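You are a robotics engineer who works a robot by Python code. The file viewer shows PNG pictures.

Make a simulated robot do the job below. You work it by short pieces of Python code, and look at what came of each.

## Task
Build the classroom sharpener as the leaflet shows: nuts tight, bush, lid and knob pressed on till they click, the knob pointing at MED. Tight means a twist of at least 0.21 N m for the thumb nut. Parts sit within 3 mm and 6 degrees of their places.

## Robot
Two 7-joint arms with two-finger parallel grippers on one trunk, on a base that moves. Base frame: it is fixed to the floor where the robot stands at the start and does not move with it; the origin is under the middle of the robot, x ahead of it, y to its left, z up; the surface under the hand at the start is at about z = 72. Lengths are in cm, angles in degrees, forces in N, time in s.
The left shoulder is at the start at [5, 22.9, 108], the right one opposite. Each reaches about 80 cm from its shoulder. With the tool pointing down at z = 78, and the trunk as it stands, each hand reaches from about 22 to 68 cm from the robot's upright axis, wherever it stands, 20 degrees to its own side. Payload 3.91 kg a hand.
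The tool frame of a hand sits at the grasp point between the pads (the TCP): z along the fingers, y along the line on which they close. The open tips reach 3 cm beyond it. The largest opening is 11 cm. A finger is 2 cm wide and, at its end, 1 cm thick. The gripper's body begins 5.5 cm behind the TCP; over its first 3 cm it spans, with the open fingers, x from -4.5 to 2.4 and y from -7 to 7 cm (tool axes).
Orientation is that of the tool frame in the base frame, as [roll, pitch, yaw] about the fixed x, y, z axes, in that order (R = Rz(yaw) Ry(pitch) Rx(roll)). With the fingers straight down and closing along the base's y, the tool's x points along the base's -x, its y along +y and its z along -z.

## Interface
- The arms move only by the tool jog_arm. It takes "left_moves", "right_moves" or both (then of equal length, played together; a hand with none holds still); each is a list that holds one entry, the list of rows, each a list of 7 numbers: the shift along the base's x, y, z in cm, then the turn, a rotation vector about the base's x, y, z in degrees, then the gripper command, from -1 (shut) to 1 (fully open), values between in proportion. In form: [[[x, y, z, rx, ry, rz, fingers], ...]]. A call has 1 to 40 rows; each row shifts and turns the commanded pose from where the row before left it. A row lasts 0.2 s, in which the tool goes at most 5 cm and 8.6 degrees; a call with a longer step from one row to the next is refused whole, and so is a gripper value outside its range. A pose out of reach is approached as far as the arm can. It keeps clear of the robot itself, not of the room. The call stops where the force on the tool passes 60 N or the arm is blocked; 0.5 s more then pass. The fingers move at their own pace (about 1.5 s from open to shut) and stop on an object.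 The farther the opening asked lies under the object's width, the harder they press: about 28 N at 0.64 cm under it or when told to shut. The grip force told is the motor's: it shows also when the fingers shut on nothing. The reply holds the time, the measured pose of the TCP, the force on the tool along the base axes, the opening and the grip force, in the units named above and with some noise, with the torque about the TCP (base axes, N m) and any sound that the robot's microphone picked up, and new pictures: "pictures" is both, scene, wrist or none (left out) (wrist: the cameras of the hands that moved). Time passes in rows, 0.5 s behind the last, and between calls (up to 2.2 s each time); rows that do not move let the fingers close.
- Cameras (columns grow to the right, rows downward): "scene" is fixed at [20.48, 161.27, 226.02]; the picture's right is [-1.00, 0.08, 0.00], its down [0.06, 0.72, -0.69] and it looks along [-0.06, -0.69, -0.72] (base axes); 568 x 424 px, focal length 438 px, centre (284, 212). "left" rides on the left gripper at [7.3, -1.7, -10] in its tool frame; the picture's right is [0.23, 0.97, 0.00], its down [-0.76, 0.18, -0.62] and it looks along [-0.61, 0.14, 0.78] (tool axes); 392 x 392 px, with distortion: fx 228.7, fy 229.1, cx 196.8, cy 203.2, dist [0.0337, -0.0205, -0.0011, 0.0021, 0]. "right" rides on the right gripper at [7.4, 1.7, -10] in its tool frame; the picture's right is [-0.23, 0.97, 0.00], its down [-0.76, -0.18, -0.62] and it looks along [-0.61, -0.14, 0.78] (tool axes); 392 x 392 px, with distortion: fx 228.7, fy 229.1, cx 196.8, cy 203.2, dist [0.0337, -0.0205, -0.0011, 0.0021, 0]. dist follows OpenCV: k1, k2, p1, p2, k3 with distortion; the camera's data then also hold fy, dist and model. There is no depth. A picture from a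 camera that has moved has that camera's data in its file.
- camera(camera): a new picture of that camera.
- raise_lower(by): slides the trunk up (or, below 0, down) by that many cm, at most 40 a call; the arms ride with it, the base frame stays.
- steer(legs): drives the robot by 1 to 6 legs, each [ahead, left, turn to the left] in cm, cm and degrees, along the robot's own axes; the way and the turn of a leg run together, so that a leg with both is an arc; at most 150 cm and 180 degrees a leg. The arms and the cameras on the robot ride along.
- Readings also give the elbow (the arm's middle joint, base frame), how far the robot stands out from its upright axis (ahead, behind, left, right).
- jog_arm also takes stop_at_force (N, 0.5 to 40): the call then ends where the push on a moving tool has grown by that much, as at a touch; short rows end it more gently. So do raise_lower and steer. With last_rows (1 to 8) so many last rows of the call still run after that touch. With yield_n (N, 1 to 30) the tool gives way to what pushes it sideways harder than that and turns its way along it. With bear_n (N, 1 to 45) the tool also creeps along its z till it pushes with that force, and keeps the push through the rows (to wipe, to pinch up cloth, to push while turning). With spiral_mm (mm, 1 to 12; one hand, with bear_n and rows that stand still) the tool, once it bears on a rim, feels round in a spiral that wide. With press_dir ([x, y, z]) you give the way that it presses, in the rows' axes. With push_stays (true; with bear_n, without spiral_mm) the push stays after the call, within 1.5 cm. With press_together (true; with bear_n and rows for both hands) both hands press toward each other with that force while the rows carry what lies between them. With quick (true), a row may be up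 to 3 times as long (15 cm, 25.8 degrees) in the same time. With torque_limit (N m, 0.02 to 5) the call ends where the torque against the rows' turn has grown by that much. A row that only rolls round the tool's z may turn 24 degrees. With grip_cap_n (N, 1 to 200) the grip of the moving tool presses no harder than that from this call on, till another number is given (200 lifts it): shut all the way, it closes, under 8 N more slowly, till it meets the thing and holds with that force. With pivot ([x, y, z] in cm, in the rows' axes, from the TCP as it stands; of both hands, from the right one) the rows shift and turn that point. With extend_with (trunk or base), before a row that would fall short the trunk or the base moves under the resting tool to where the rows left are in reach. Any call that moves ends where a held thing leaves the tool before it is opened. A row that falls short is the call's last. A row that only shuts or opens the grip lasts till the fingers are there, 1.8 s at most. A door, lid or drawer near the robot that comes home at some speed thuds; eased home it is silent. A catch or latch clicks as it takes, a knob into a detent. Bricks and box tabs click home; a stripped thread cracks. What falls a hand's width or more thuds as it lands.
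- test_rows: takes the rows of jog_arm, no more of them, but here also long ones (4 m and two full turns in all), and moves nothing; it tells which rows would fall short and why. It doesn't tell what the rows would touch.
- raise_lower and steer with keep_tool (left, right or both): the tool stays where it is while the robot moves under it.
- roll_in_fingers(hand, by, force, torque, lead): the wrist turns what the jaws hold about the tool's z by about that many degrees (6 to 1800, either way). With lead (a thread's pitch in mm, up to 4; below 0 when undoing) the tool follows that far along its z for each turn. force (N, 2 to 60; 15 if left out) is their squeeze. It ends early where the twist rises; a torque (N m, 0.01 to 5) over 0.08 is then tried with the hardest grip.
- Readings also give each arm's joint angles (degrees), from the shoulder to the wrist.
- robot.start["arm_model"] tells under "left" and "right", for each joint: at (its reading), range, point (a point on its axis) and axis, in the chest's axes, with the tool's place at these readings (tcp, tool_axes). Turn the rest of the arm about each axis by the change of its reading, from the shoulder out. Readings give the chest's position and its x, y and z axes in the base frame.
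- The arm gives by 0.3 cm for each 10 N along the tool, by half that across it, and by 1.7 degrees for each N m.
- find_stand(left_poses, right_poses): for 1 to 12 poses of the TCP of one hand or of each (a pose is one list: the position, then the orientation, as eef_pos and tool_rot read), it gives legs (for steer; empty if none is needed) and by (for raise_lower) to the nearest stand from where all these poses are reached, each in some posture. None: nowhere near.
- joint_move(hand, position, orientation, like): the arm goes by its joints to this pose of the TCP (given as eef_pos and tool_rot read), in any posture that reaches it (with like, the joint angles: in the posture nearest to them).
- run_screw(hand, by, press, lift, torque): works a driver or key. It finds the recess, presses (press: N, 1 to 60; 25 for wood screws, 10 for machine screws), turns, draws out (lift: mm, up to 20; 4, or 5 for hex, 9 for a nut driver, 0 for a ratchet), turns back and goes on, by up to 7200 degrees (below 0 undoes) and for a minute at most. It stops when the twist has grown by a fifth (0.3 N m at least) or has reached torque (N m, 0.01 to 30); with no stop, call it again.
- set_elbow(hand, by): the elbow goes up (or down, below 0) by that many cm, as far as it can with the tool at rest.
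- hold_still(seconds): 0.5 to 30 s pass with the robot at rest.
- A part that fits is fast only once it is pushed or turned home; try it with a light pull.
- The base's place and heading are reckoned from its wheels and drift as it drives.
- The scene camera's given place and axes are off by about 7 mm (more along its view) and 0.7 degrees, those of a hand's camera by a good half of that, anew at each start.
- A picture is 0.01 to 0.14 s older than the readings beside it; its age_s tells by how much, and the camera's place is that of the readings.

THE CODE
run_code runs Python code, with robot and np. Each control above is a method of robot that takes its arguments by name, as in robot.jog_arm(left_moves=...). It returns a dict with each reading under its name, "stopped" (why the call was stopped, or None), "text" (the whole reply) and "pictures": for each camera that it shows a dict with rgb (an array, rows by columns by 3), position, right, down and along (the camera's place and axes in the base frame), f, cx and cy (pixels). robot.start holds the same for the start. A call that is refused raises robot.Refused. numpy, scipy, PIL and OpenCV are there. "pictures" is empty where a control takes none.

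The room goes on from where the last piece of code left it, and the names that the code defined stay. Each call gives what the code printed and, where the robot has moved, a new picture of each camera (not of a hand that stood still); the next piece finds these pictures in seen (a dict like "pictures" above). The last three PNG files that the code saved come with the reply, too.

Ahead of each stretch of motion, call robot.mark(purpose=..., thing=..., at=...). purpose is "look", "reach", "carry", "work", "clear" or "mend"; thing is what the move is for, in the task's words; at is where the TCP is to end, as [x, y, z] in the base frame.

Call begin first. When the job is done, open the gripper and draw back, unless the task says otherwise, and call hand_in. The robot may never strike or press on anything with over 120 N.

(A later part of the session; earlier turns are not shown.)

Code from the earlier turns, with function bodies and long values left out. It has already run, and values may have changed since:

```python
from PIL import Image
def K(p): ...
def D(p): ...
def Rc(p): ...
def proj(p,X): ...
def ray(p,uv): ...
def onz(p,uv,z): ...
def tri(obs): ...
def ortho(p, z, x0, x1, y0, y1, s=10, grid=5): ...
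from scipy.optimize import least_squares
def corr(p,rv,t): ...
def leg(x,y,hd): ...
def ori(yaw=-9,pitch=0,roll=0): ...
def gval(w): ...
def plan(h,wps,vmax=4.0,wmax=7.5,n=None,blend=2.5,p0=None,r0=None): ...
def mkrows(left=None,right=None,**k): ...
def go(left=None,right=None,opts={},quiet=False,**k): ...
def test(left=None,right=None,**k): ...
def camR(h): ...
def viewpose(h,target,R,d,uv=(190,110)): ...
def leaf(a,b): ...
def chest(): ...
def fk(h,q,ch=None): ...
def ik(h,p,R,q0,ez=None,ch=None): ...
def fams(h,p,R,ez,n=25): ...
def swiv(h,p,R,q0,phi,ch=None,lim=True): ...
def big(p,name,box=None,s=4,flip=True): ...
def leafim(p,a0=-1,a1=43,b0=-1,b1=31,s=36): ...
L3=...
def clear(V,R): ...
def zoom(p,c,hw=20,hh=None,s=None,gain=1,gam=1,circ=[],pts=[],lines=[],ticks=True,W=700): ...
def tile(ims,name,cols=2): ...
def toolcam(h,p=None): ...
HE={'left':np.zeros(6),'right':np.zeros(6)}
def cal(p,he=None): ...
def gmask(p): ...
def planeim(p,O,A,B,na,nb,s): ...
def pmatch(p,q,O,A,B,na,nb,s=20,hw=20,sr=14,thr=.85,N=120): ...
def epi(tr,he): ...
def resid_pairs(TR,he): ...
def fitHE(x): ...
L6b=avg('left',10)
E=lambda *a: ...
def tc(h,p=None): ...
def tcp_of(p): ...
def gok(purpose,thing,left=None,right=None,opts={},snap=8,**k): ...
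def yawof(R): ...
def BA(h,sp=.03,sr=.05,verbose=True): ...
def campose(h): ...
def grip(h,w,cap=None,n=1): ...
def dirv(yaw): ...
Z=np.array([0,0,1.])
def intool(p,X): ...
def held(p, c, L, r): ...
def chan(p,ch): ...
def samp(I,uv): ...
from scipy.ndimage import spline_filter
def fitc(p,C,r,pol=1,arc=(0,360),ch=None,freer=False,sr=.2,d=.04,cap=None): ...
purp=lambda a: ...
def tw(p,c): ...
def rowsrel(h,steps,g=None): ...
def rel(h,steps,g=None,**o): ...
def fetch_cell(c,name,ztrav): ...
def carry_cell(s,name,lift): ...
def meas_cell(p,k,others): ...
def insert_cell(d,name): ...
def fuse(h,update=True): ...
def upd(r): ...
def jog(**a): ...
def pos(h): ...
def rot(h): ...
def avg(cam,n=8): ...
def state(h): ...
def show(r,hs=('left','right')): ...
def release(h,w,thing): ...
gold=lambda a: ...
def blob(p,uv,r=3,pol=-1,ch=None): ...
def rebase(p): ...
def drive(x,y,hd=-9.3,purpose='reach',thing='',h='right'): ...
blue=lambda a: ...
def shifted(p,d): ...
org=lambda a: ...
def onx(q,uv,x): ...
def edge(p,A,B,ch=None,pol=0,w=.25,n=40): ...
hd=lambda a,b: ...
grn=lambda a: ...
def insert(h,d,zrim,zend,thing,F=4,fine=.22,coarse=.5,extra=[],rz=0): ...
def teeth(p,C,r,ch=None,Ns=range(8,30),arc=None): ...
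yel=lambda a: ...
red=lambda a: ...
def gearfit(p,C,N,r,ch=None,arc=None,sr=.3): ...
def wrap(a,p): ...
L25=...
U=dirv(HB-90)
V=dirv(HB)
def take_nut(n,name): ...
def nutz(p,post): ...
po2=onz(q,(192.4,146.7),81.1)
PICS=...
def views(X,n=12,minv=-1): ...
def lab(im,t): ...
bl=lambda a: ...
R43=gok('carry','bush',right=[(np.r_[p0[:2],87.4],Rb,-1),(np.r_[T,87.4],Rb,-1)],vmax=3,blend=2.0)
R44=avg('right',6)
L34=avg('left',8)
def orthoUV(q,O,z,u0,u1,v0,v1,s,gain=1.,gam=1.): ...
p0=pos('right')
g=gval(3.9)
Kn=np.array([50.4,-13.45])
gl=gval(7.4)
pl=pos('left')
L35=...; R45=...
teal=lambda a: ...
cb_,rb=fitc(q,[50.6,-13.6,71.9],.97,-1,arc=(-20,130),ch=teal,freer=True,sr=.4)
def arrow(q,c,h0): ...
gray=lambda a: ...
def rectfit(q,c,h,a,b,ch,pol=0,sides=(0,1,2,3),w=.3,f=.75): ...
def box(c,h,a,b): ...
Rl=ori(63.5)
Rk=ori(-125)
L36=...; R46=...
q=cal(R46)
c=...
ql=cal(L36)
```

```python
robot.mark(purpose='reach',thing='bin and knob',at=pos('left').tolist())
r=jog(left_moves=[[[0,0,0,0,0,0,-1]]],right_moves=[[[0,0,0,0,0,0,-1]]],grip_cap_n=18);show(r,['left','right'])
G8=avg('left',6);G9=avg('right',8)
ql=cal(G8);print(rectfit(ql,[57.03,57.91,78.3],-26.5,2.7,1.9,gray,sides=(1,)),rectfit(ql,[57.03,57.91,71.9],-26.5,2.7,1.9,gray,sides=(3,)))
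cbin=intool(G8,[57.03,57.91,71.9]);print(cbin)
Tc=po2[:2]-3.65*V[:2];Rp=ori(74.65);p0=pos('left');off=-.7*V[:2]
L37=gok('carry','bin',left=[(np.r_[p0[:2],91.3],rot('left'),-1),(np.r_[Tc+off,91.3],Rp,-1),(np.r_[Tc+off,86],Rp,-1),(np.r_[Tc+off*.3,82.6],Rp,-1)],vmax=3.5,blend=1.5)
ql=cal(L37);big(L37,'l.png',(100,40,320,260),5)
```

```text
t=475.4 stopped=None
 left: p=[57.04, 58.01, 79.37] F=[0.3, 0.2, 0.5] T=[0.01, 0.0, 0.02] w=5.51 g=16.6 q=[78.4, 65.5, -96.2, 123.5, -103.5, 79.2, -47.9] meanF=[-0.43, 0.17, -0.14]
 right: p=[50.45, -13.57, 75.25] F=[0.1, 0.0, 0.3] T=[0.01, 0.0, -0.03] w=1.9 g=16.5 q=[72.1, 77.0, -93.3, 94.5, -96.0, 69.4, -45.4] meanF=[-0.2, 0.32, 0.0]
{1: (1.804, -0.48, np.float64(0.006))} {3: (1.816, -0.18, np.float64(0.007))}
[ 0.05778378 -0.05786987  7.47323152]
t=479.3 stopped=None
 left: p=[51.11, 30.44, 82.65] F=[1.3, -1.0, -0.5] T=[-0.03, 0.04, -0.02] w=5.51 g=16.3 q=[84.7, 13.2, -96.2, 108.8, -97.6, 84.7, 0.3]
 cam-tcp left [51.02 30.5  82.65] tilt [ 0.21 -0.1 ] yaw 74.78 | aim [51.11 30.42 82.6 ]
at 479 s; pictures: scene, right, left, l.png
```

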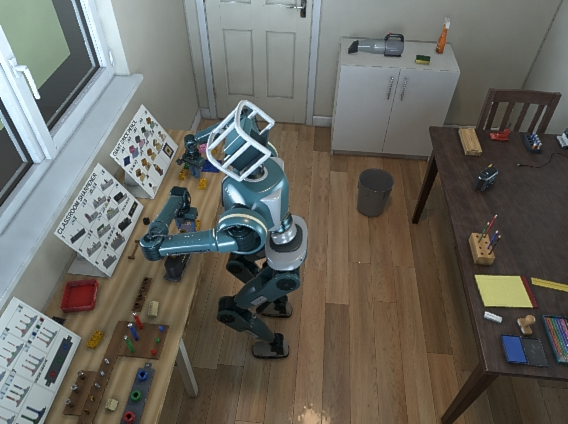

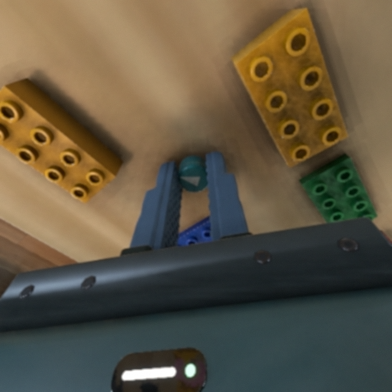

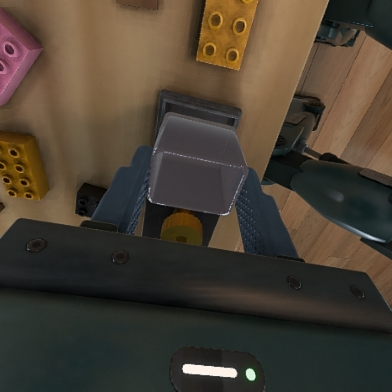

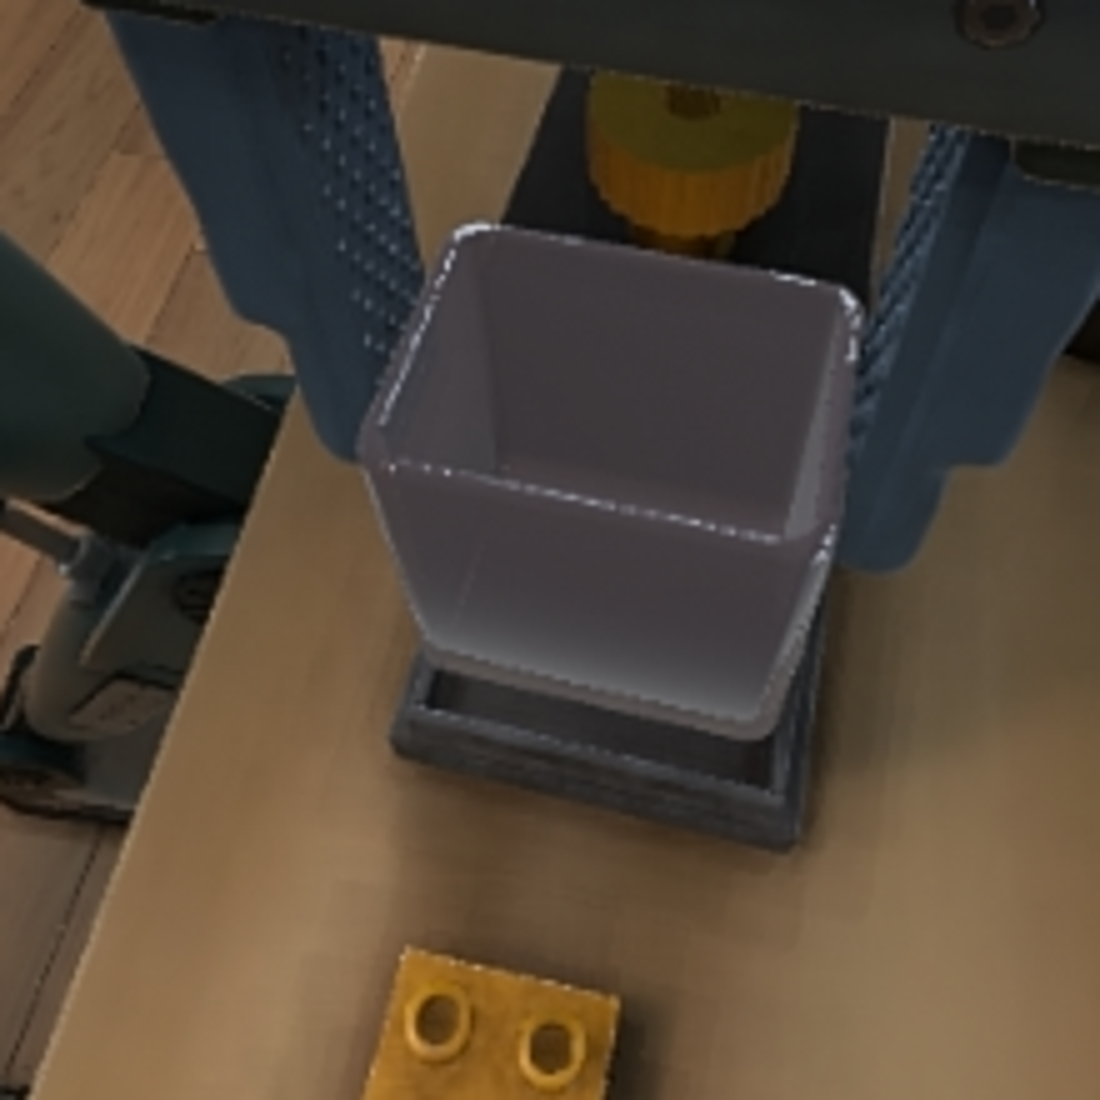

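```python
zb=tw(L37,cbin)[2];print(tw(L37,cbin),zb)
PICS['L37']=L37
ims=[lab(orthoUV(ql,po2,73.35,-4,4,-7.5,-1.5,85,2.5,.8),'rim 73.35'),lab(orthoUV(ql,po2,zb,-4,4,-7.5,-1.5,85,2.5,.8),'bin bottom'),lab(orthoUV(cal(L6b),po2,73.35,-4,4,-7.5,-1.5,85,2.5,.8),'L6b')]
tile(ims,'b.png',cols=3)
tile([lab(orthoUV(cal(PICS[k]),po2,73.35,-4,4,-7.5,0,66,2.2,.8),k) for k in ['R34','R33','R16','L29','R41','Lm']],'b2.png',cols=3)
```

```text
[51.09197574 30.41911637 75.17392884] 75.1739288406961
at 479 s; pictures: b.png, b2.png
```

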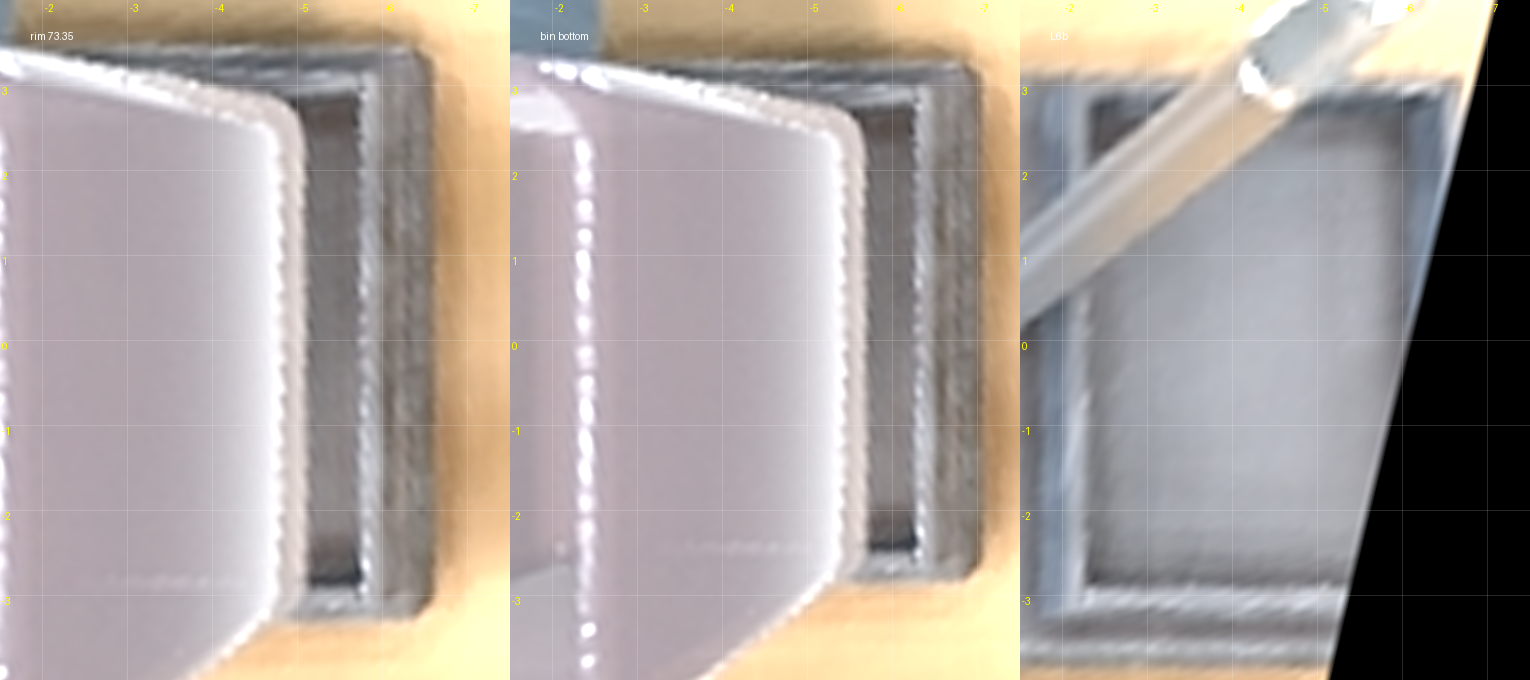

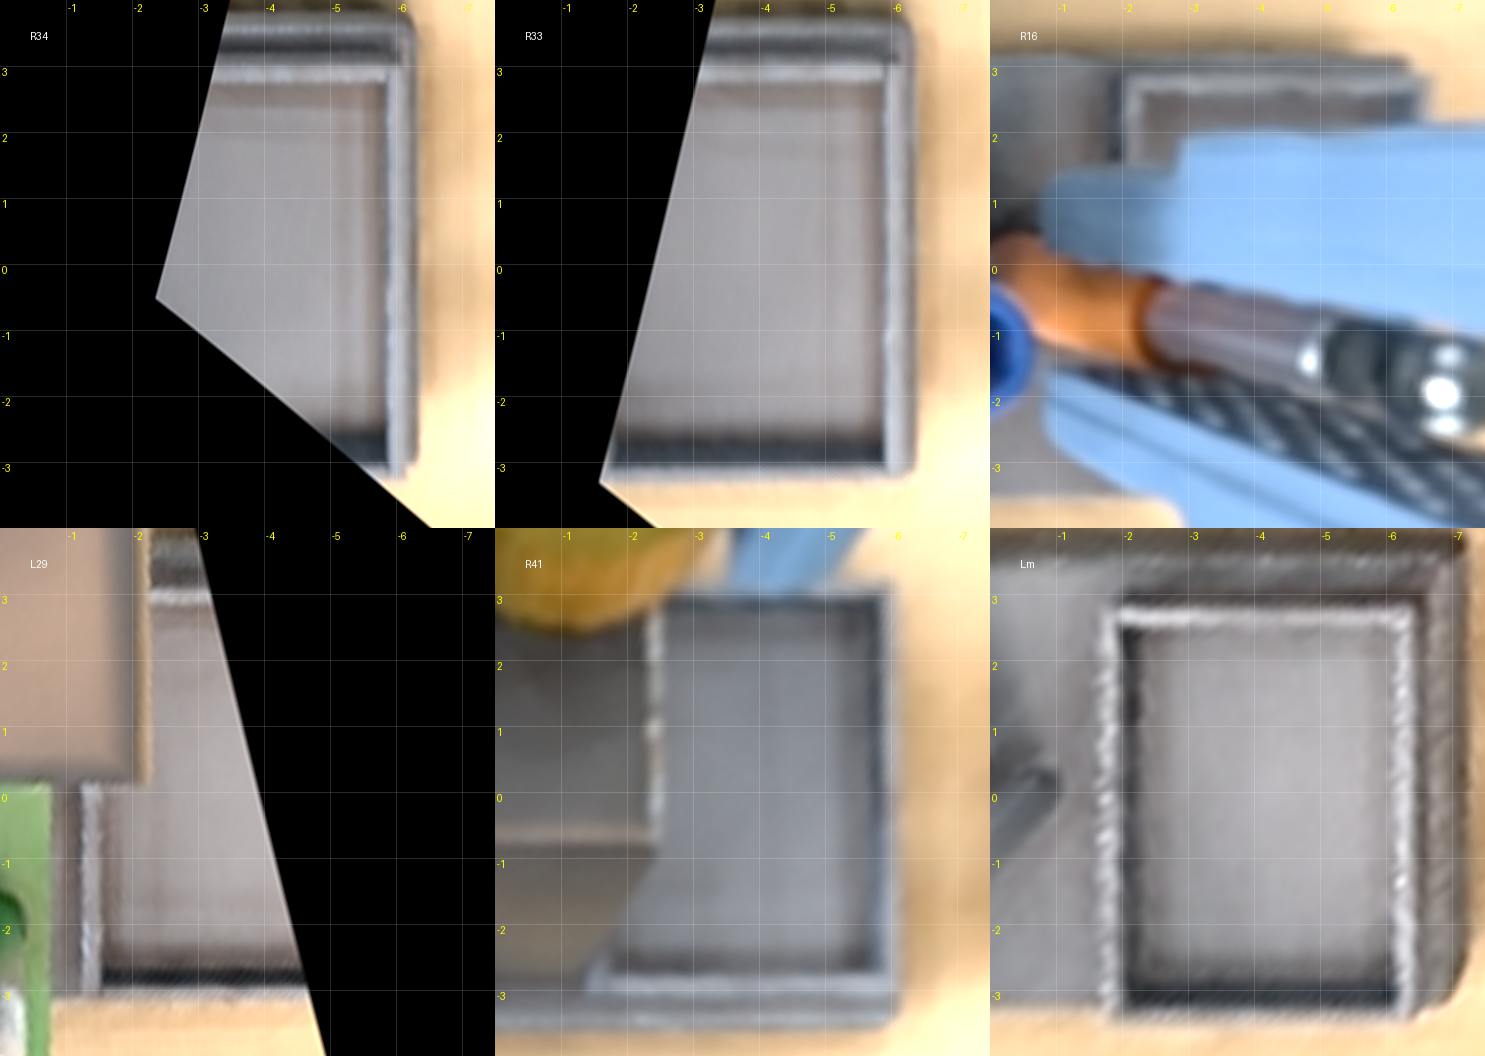

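```python
r=insert('left',.15*V+.0*U,81.0,80.5,'bin',F=3)
L38=avg('left',6);print(tw(L38,cbin));big(L38,'l.png',(100,40,320,260),5)
```

```text
t=481.4 stopped=stopped in row 8 (left hand): the force on the tool changed by as much as was asked; the commanded pose now lies on the row's line, as far along as the tool got
 left: p=[50.99, 30.63, 80.59] F=[0.1, 0.2, 0.6] T=[0.05, 0.01, 0.0] w=5.51 g=16.2 q=[82.7, 13.0, -98.1, 107.9, -100.0, 83.0, -0.1]
 tcp left [50.98 30.62 80.57] tilt [ 0.19 -0.04] yaw 74.68
[51.04265847 30.54109682 73.09472746]
at 481 s; pictures: scene, left, l.png
```

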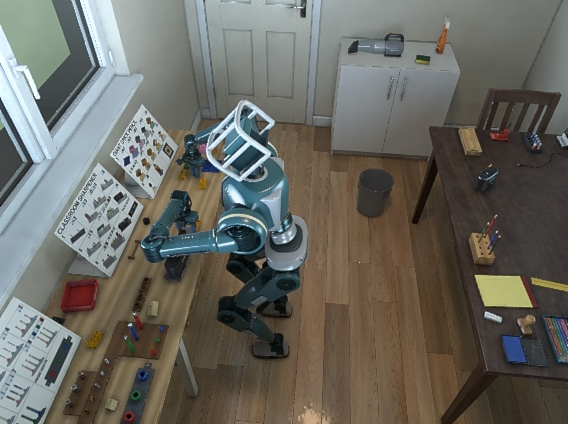

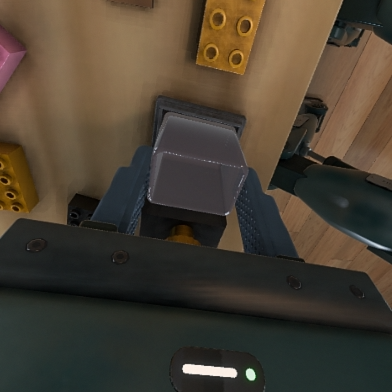

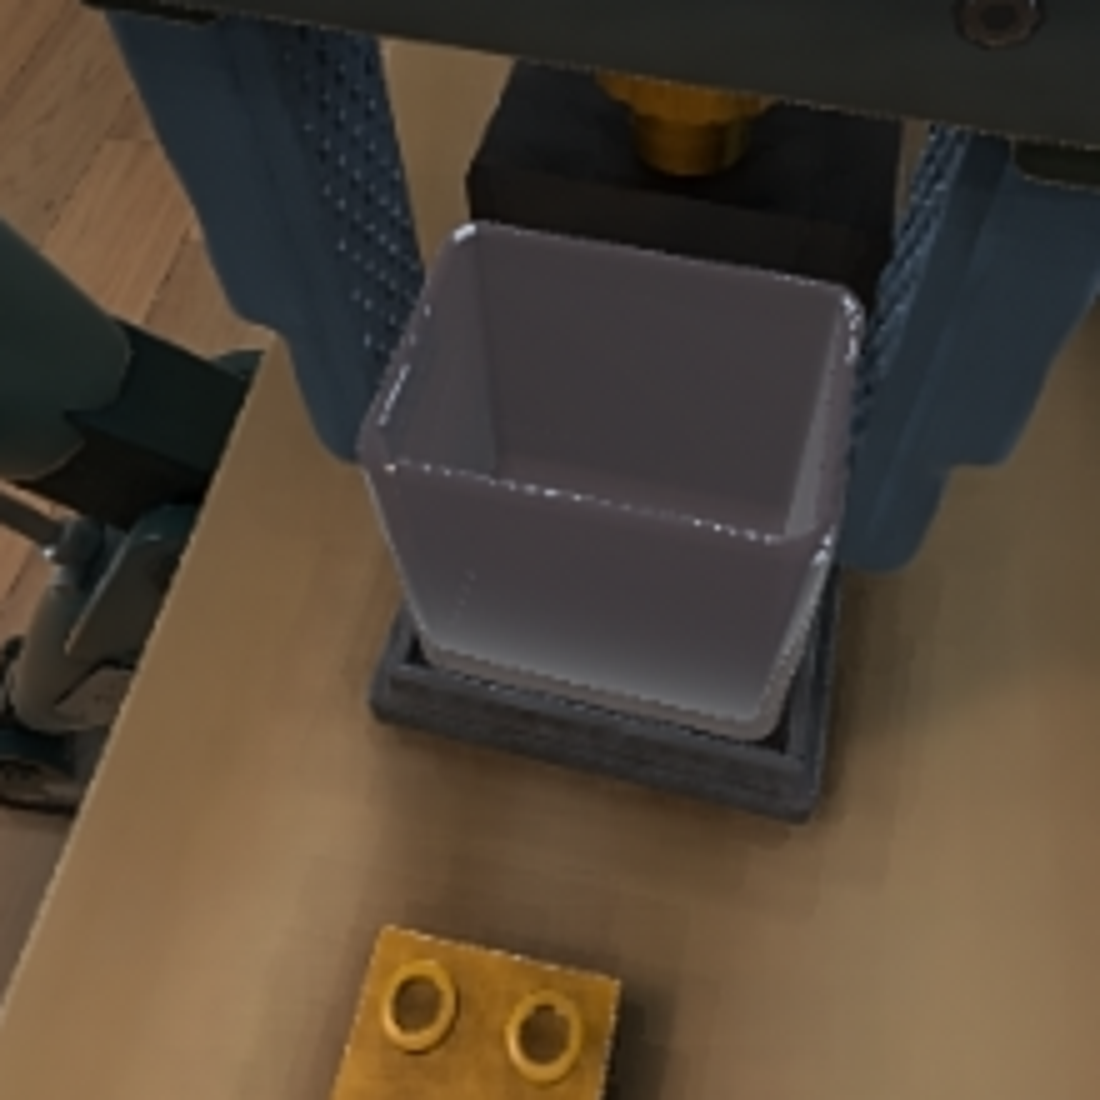

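```python
q=cal(L34);cs=np.array([(94.5,210.8),(126.5,202.8),(137.5,221),(107.5,227.5)])
for z in (72.1,72.4,72.7):
    X=onz(q,cs,z);print(z,X.mean(0).round(2),[round(np.linalg.norm(X[i]-X[(i+1)%4]),2) for i in range(4)],round(hd(X[1],X[0]),1),round(hd(X[2],X[3]),1))
hs=np.array([(104.3,220.5),(120.5,216.8),(123.8,222.3),(108.3,226)])
for z in (73.3,73.6,73.9):
    X=onz(q,hs,z);print('h',z,X.mean(0).round(2),[round(np.linalg.norm(X[i]-X[(i+1)%4]),2) for i in range(4)])
qt=cal(tc('left',L34))
for uv in [(18,219),(363,270)]:
    print([onz(qt,np.array(uv,float),z).round(2) for z in(-5.5,-5.3,-6)])
ortho(q,71.9,70,115,40,90,22,5).save('b.png')
S=avg('scene',8);big(S,'s.png',(0,120,200,424),4.5,flip=False)
print(q['position'])
big(L25,'l.png',None,3)
```

```text
72.1 [99.73 69.07 72.1 ] [np.float64(5.68), np.float64(4.01), np.float64(5.56), np.float64(3.9)] -19.8 -20.9
72.4 [99.46 68.94 72.4 ] [np.float64(5.62), np.float64(3.96), np.float64(5.5), np.float64(3.86)] -19.8 -20.9
72.7 [99.18 68.82 72.7 ] [np.float64(5.56), np.float64(3.92), np.float64(5.44), np.float64(3.82)] -19.8 -20.9
h 73.3 [99.85 69.14 73.3 ] [np.float64(2.85), np.float64(1.21), np.float64(2.8), np.float64(1.26)]
h 73.6 [99.56 69.   73.6 ] [np.float64(2.81), np.float64(1.2), np.float64(2.77), np.float64(1.24)]
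h 73.9 [99.28 68.86 73.9 ] [np.float64(2.78), np.float64(1.18), np.float64(2.73), np.float64(1.23)]
[array([ 2.34, -5.41, -5.5 ]), array([ 2.11, -5.58, -5.3 ]), array([ 2.91, -5.  , -6.  ])]
[array([ 2.49,  5.12, -5.5 ]), array([ 2.27,  5.42, -5.3 ]), array([ 3.05,  4.38, -6.  ])]
[ 74.20966048  57.03141215 100.03885237]
at 481 s; pictures: b.png, s.png, l.png
```

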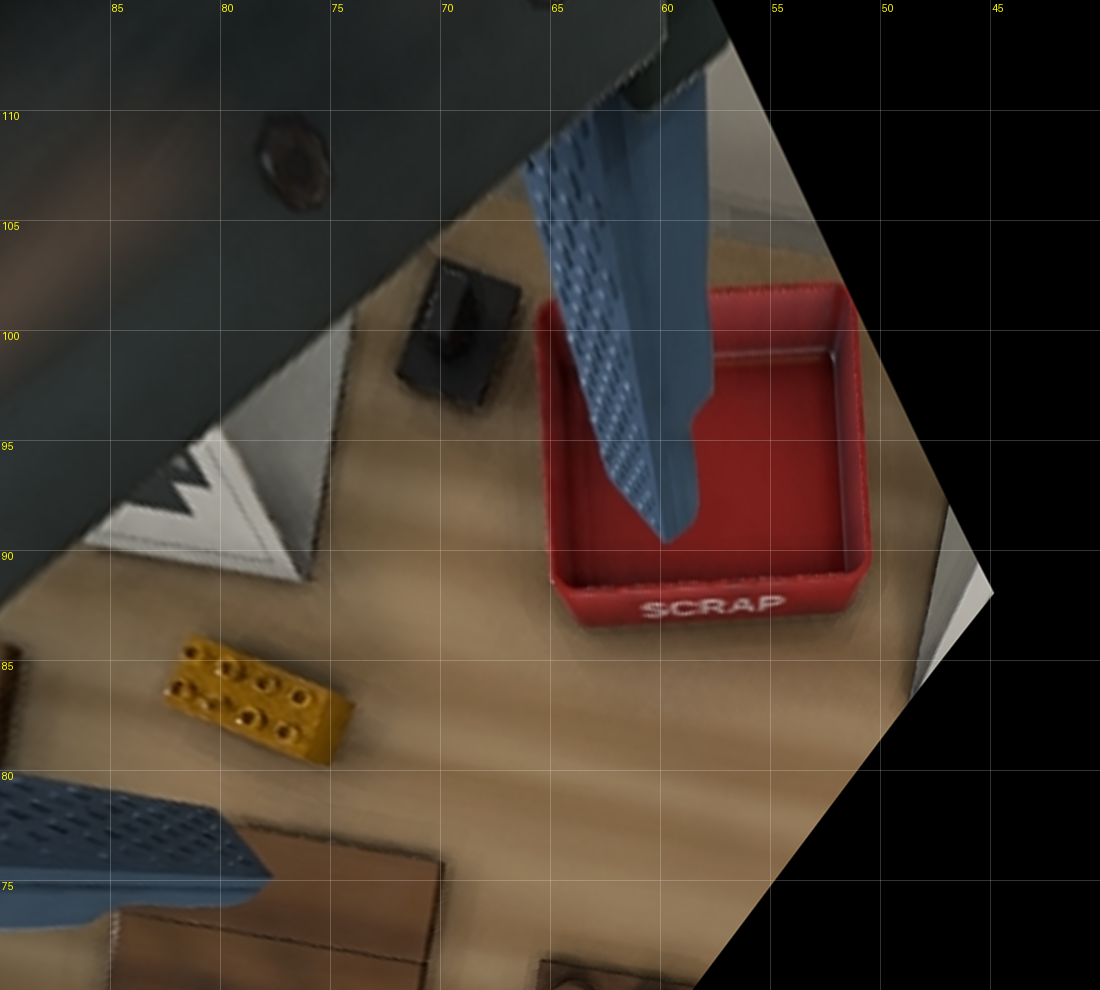

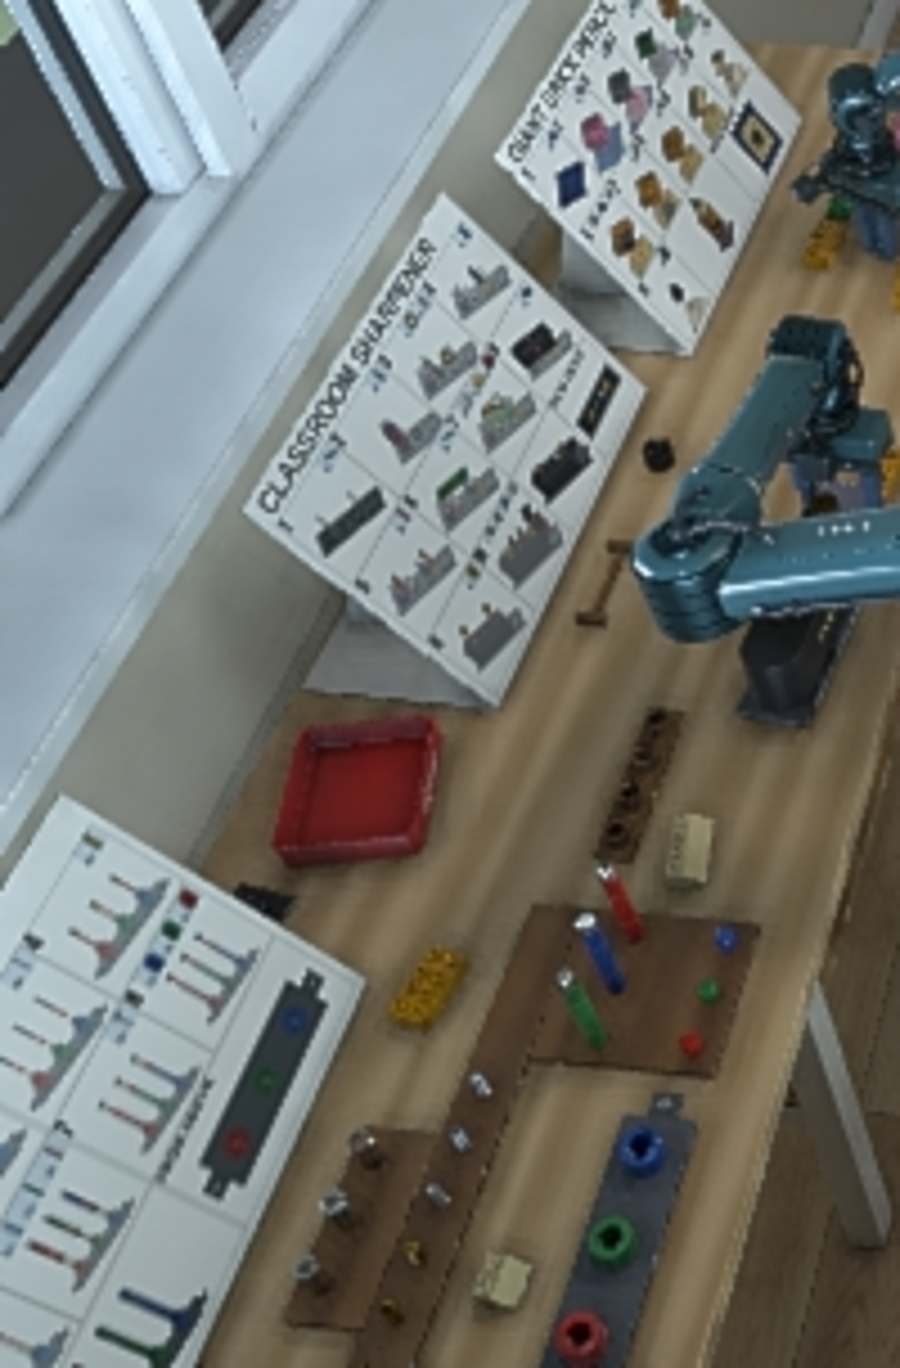

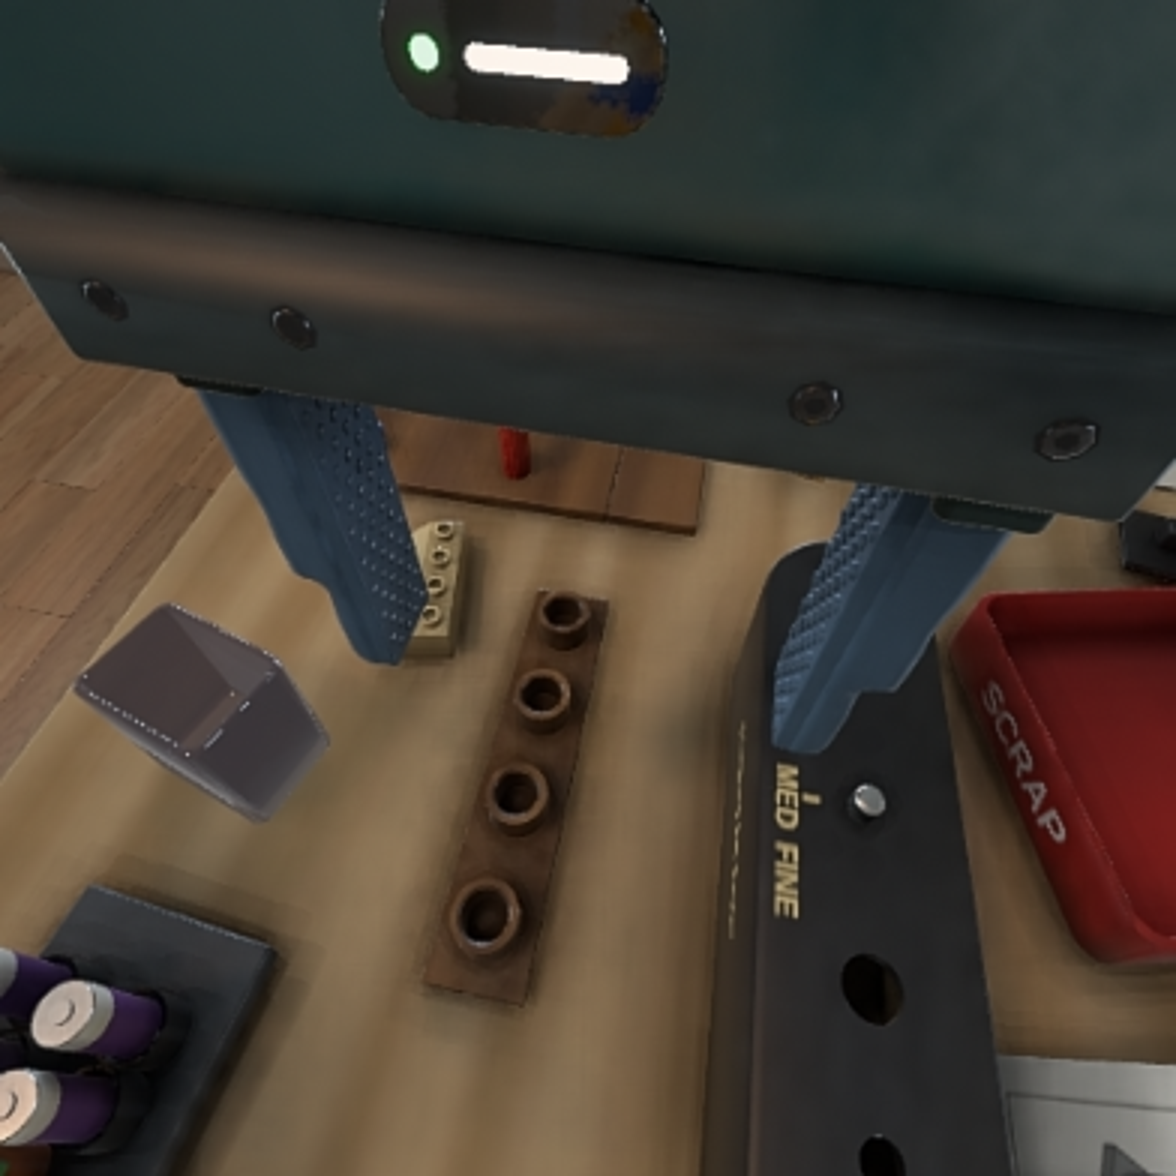

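```python
am=robot.start['arm_model']['left'];print(am)
Lc=np.array([99.4,68.9,72.9])
for yaw,p in [(69.7,0),(69.7,15),(69.7,30),(249.7,-15),(249.7,-30),(-20.3,30)]:
    R=ori(yaw,p);tp=Lc-R.apply([0,0,2.4]);e=R.as_euler('xyz',degrees=True)
    f=robot.find_stand(left_poses=[[*tp.tolist(),*e.tolist()],[*(tp+Z*3).tolist(),*e.tolist()]]);print(yaw,p,f['text'])
ims=[Image.fromarray(PICS[k]['rgb']).rotate(180) for k in ['L3','L4','L5','L22','L23','L24','L27','L28','L20','L21','L18','R39']]
tile(ims,'b.png',cols=4)
```

```text
{'at': [140.72, 15.89, 108.74, 81.29, 33.74, 73.25, 100.49], 'range': [[-66.0, 170.0], [-23.0, 147.0], [-147.0, 147.0], [2.0, 144.0], [-164.0, 164.0], [-115.0, 115.0], [-172.0, 172.0]], 'point': [[5.0, 16.46, 0.0], [5.0, 22.9, 0.0], [10.66, 25.45, 6.92], [24.05, 33.21, 22.27], [26.91, 42.51, 21.11], [30.5, 61.72, 15.26], [30.51, 61.73, 9.76]], 'axis': [[0.0, -1.0, 0.0], [-0.774, 0.0, 0.6331], [-0.609, -0.2737, -0.7445], [-0.7887, 0.3091, 0.5315], [-0.1759, -0.9417, 0.2867], [-0.9831, 0.1833, -0.0008], [-0.0011, -0.0013, 1.0]], 'slides': [False, False, False, False, False, False, False], 'tcp': [30.52, 61.75, -3.74], 'tool_axes': [[-1.0, 0.0012, -0.0011], [0.0012, 1.0, 0.0013], [0.0011, 0.0013, -1.0]]}
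69.7 0 legs: [[7.5, 67.5, 0.0], [0.0, 0.0, -90.0]]
by: -10.0
69.7 15 legs: [[0.0, 30.0, 0.0], [0.0, 0.0, -60.0]]
by: -10.0
69.7 30 legs: [[0.0, 22.5, 0.0], [0.0, 0.0, -60.0]]
by: -10.0
249.7 -15 legs: [[0.0, 30.0, 0.0], [0.0, 0.0, -60.0]]
by: -10.0
249.7 -30 legs: [[0.0, 22.5, 0.0], [0.0, 0.0, -60.0]]
by: -10.0
-20.3 30 legs: [[0.0, 22.5, 0.0], [0.0, 0.0, -60.0]]
by: 0.0
at 481 s; pictures: scene, b.png
```

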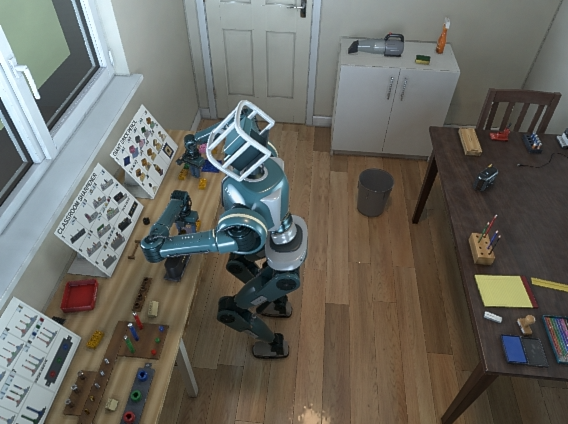

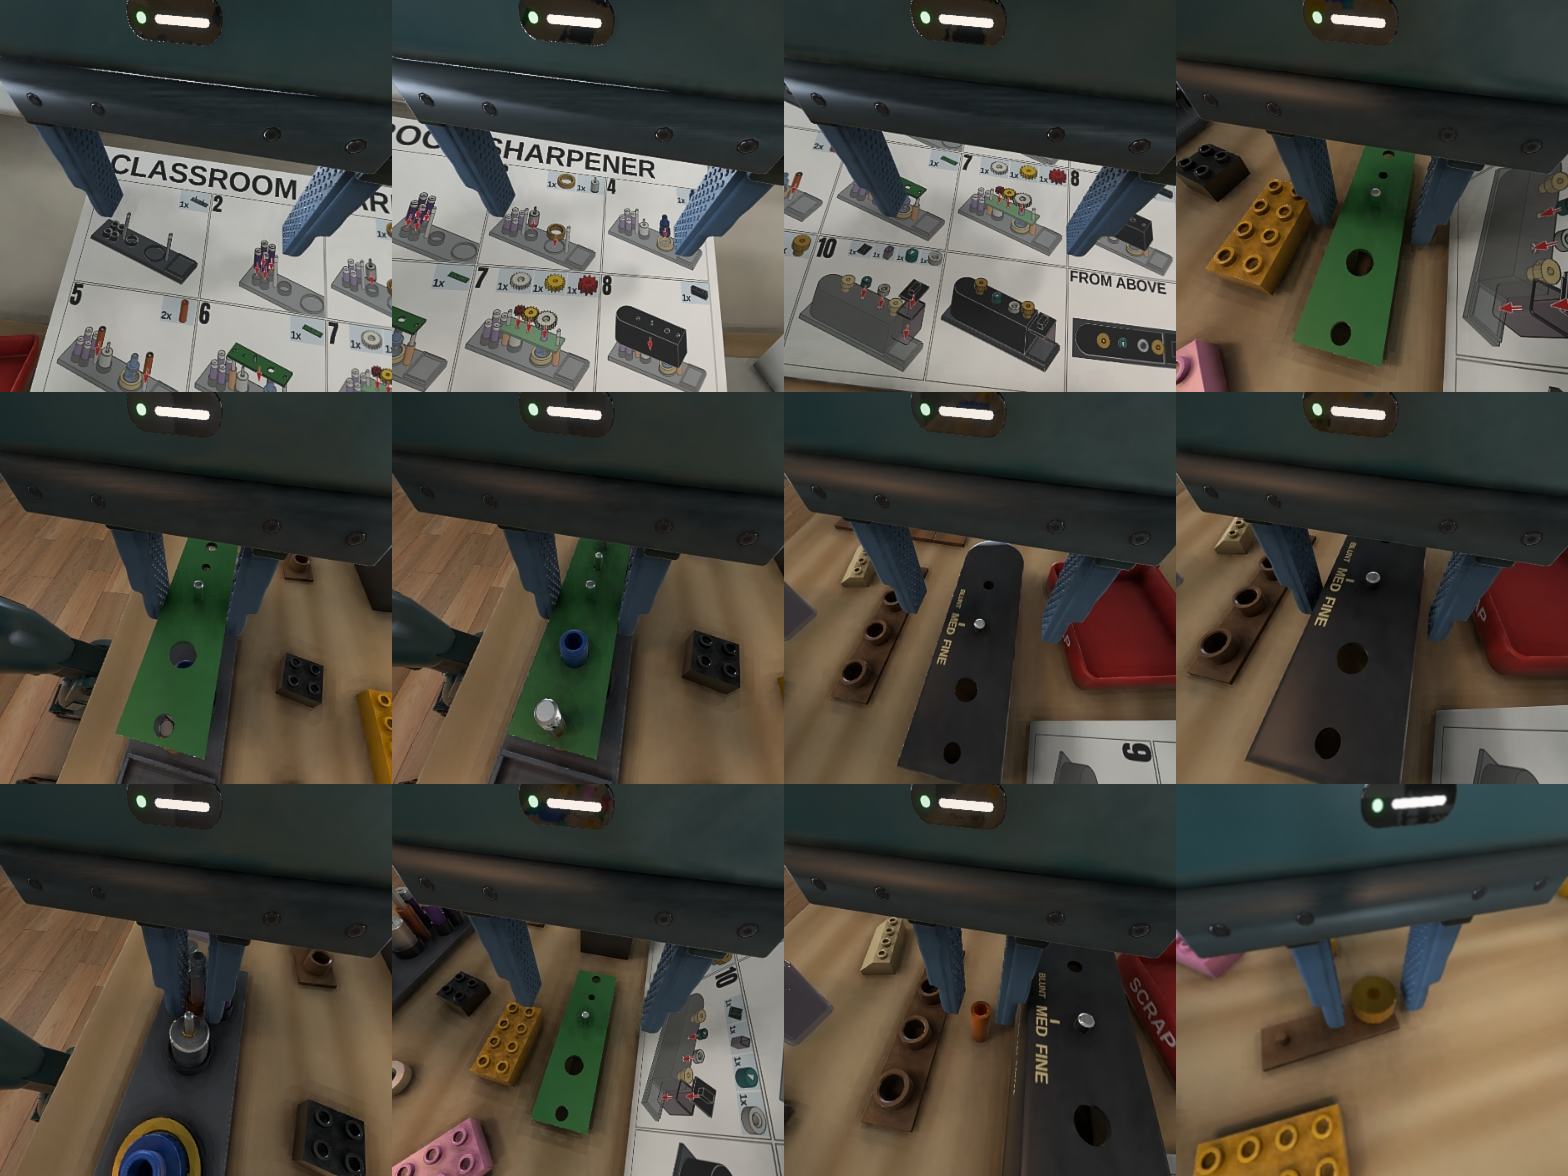

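```python
uu=dirv(-9.3);vv=dirv(80.7)
tile([zoom(L3,(362,262),hw=30,gain=1.5),zoom(S,(40,290),hw=45,gain=1.3)],'b.png')
def uz(q,uv):
    d=ray(q,np.array(uv,float));p=q['position'];return np.array([p@uu,p[2]]),np.array([d@uu,d[2]])
print(uz(cal(L3),(385,279)),uz(S,(0,308.9)))
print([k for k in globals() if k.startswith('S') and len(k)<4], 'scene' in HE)
```

```text
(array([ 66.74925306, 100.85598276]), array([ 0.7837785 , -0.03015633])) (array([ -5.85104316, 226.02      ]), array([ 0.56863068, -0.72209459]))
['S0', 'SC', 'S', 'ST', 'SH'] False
at 481 s; pictures: b.png
```

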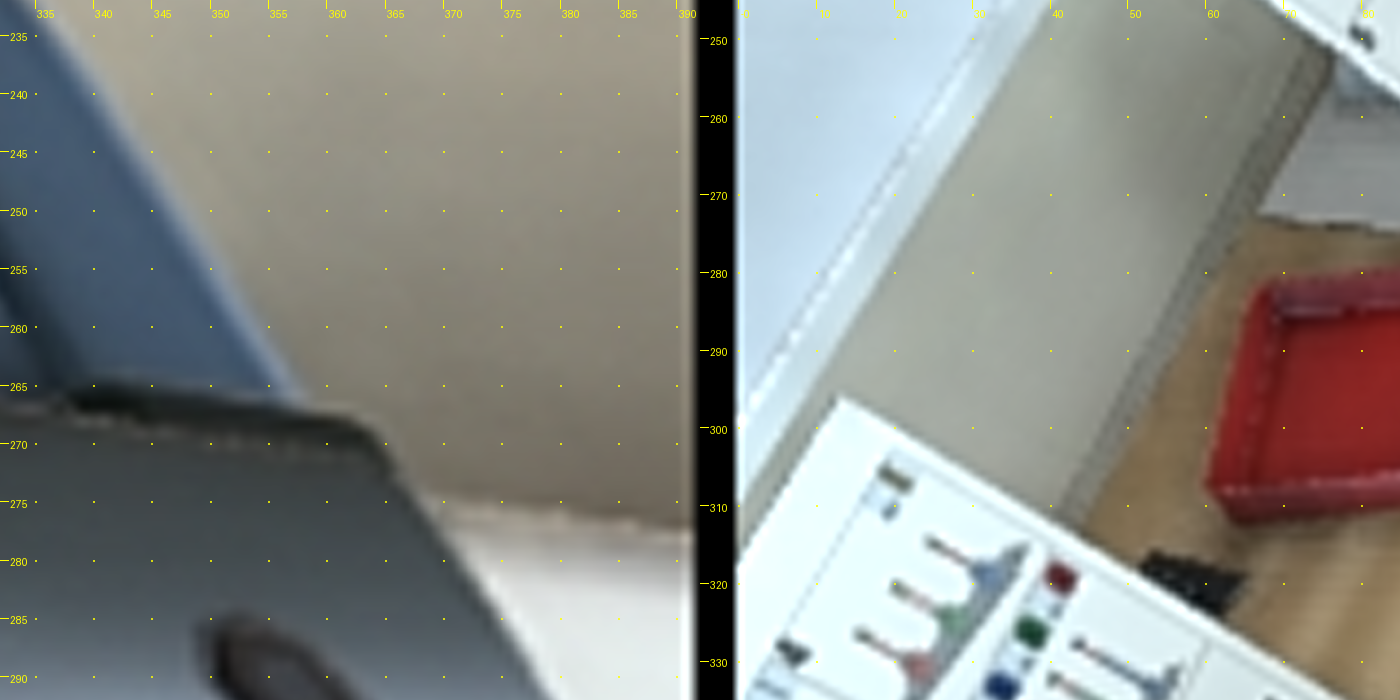

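```python
q=cal(G9);kc=fitc(q,tw(G9,[0,0,1.95]),.95,-1,arc=[(15,95),(195,275)],ch=teal);print(kc,intool(G9,kc))
ar=arrow(q,kc,117);print(ar,yawof(G9['tR']))
PICS['R44']=R44;PICS['R43']=R43
Pn=np.r_[po2[:2],80.4]+7.8*V
tile([lab(orthoUV(cal(PICS[k]),po2,79.8,-3.5,1.5,5.3,10.3,100,1.5,1),k) for k in ['L32','N2','R44','R43','R36','R35']],'b.png',cols=3)
tile([zoom(q,proj(q,kc),hw=25,gain=1.8,circ=[(kc,.95,(255,0,0))],lines=[[kc-dirv(ar[0][0])*.5,kc+dirv(ar[0][0])*1.2]])],'l.png')
print(onz(S,np.array([193.,396]),0),onz(S,np.array([182.,340]),70))
```

```text
[ 50.50805598 -13.57475305  73.3433534 ] [0.04494088 0.01363177 1.95014699]
(array([ 1.17241e+02, -5.10000e-02, -8.80000e-02,  9.18000e-01,
        3.80000e-01,  6.70000e-02]), np.float64(4.3)) -125.12599597765696
[59.67990301 71.06068178  0.        ] [53.0958907  77.18074214 70.        ]
at 481 s; pictures: b.png, l.png
```

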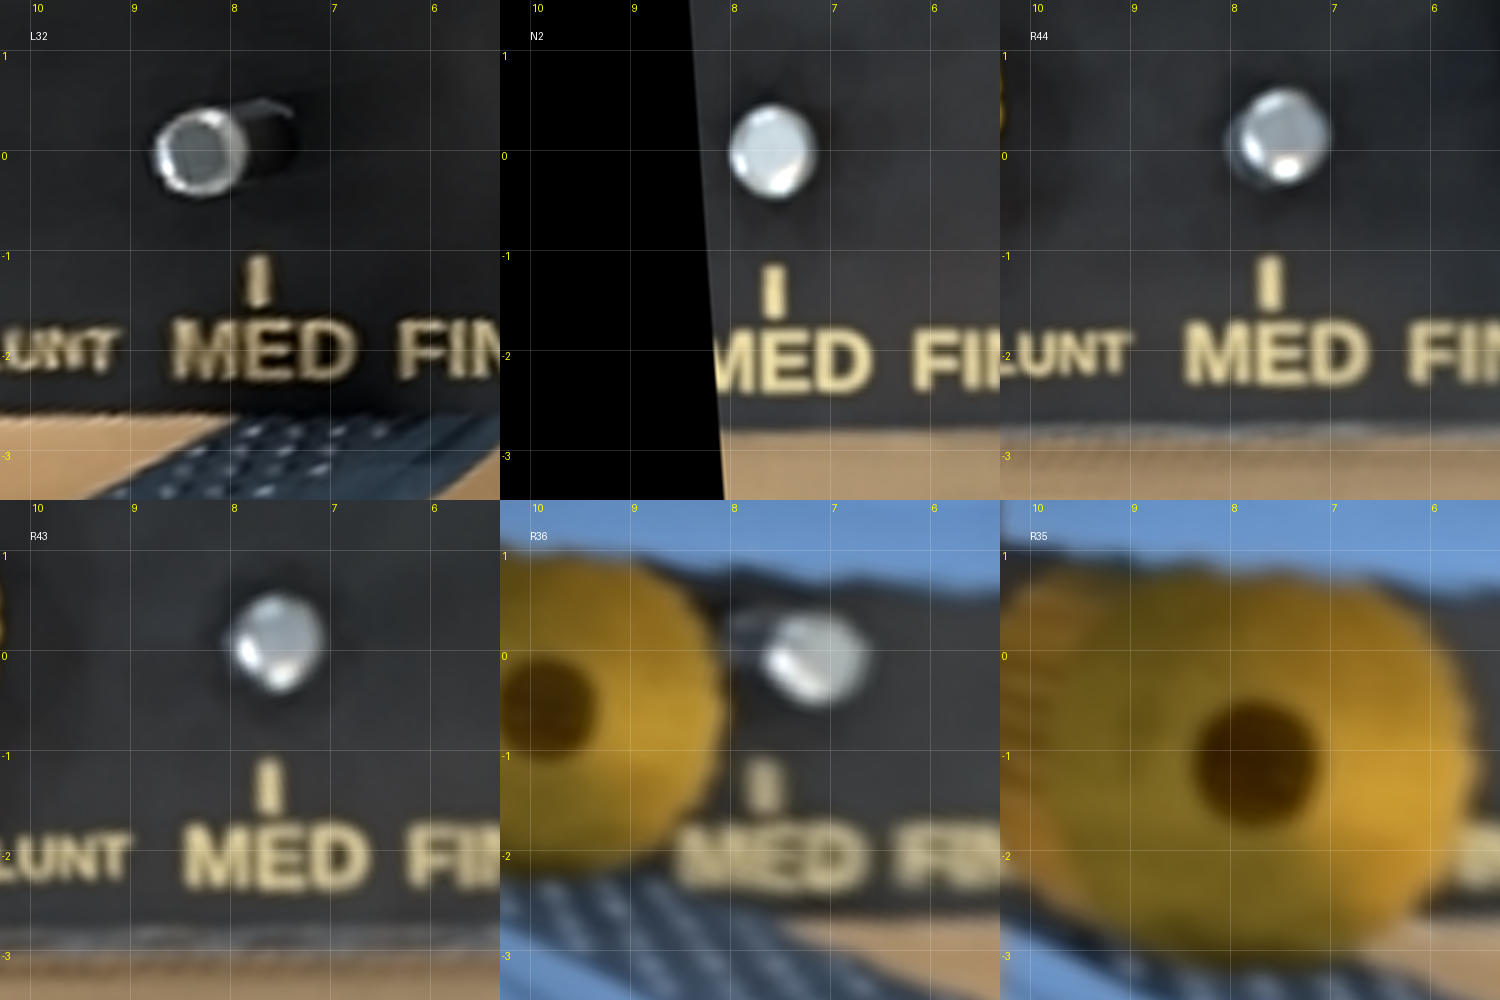

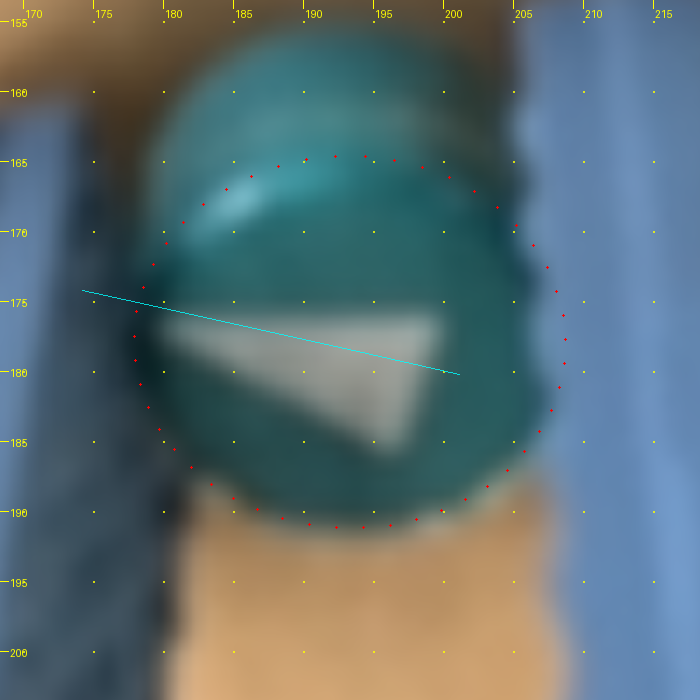

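```python
release('left',7.2,'bin')
ck=np.array([.03,0,1.95]);Rk2=ori(-125.13+164.65-117.25);Pn=np.r_[po2[:2],80.8]+7.6*V+.03*U;T=Pn[:2]-Rk2.apply(ck)[:2]
pl=pos('left');pr=pos('right');Rlid=ori(69.7,20)
L39,R47=gok('carry','knob',
  left=[(np.r_[pl[:2],87.5],rot('left'),gval(7.2)),(np.array([60,40,89.5]),ori(73,5),gval(6)),(np.array([76,59,88.]),Rlid,gval(4.6))],
  right=[(np.r_[pr[:2],82.0],rot('right'),-1),(np.r_[51.5,8,88.2],ori(-107),-1),(np.r_[T[0]-.5,T[1]-6,88.0],Rk2,-1),(np.r_[T,87.2],Rk2,-1)],vmax=4,blend=1.8)
q=cal(R47);kw=tw(R47,ck);pp=fitc(q,Pn-Z*.1,.42,-1,sr=.3);print(kw,pp,pp-kw)
ar=arrow(q,kw+Z*.15,164);print(ar)
tile([zoom(q,proj(q,(kw+pp)/2),hw=45,gain=1.6,circ=[(kw,.95,(255,0,0)),(kw-Z*1.45,.95,(255,0,0)),(pp,.42,(0,255,0)),(pp-Z*.9,.42,(0,255,0))]),orthoUV(q,po2,79.8,-3.5,1.5,5.3,10.3,140,1.5,1)],'b.png')
```

```text
t=486.1 stopped=None
 left: p=[76.16, 58.96, 87.96] F=[-0.7, 0.8, 0.4] T=[0.0, 0.02, -0.01] w=4.68 g=0.0 q=[93.2, 41.6, -98.8, 83.1, -103.9, 93.7, -59.4]
 right: p=[54.08, 41.4, 87.13] F=[-0.2, 0.1, 0.2] T=[0.02, 0.02, -0.02] w=1.9 g=15.9 q=[83.8, -0.6, -87.3, 93.9, -95.9, 93.3, -17.2]
 cam-tcp left [76.11 58.96 88.02] tilt [ 6.75 18.18] yaw 69.9 | aim [76. 59. 88.]
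 cam-tcp right [54.16 41.48 87.14] tilt [-0.14 -0.13] yaw -77.8 | aim [54.18 41.44 87.2 ]
[54.15114357 41.50202423 85.18569489] [54.24518997 41.60691976 80.7       ] [ 0.0940464   0.10489553 -4.48569489]
(array([1.63999e+02, 4.10000e-02, 2.00000e-02, 9.63000e-01, 3.91000e-01,
       6.00000e-02]), np.float64(5.5))
at 486 s; pictures: scene, right, left, b.png
```

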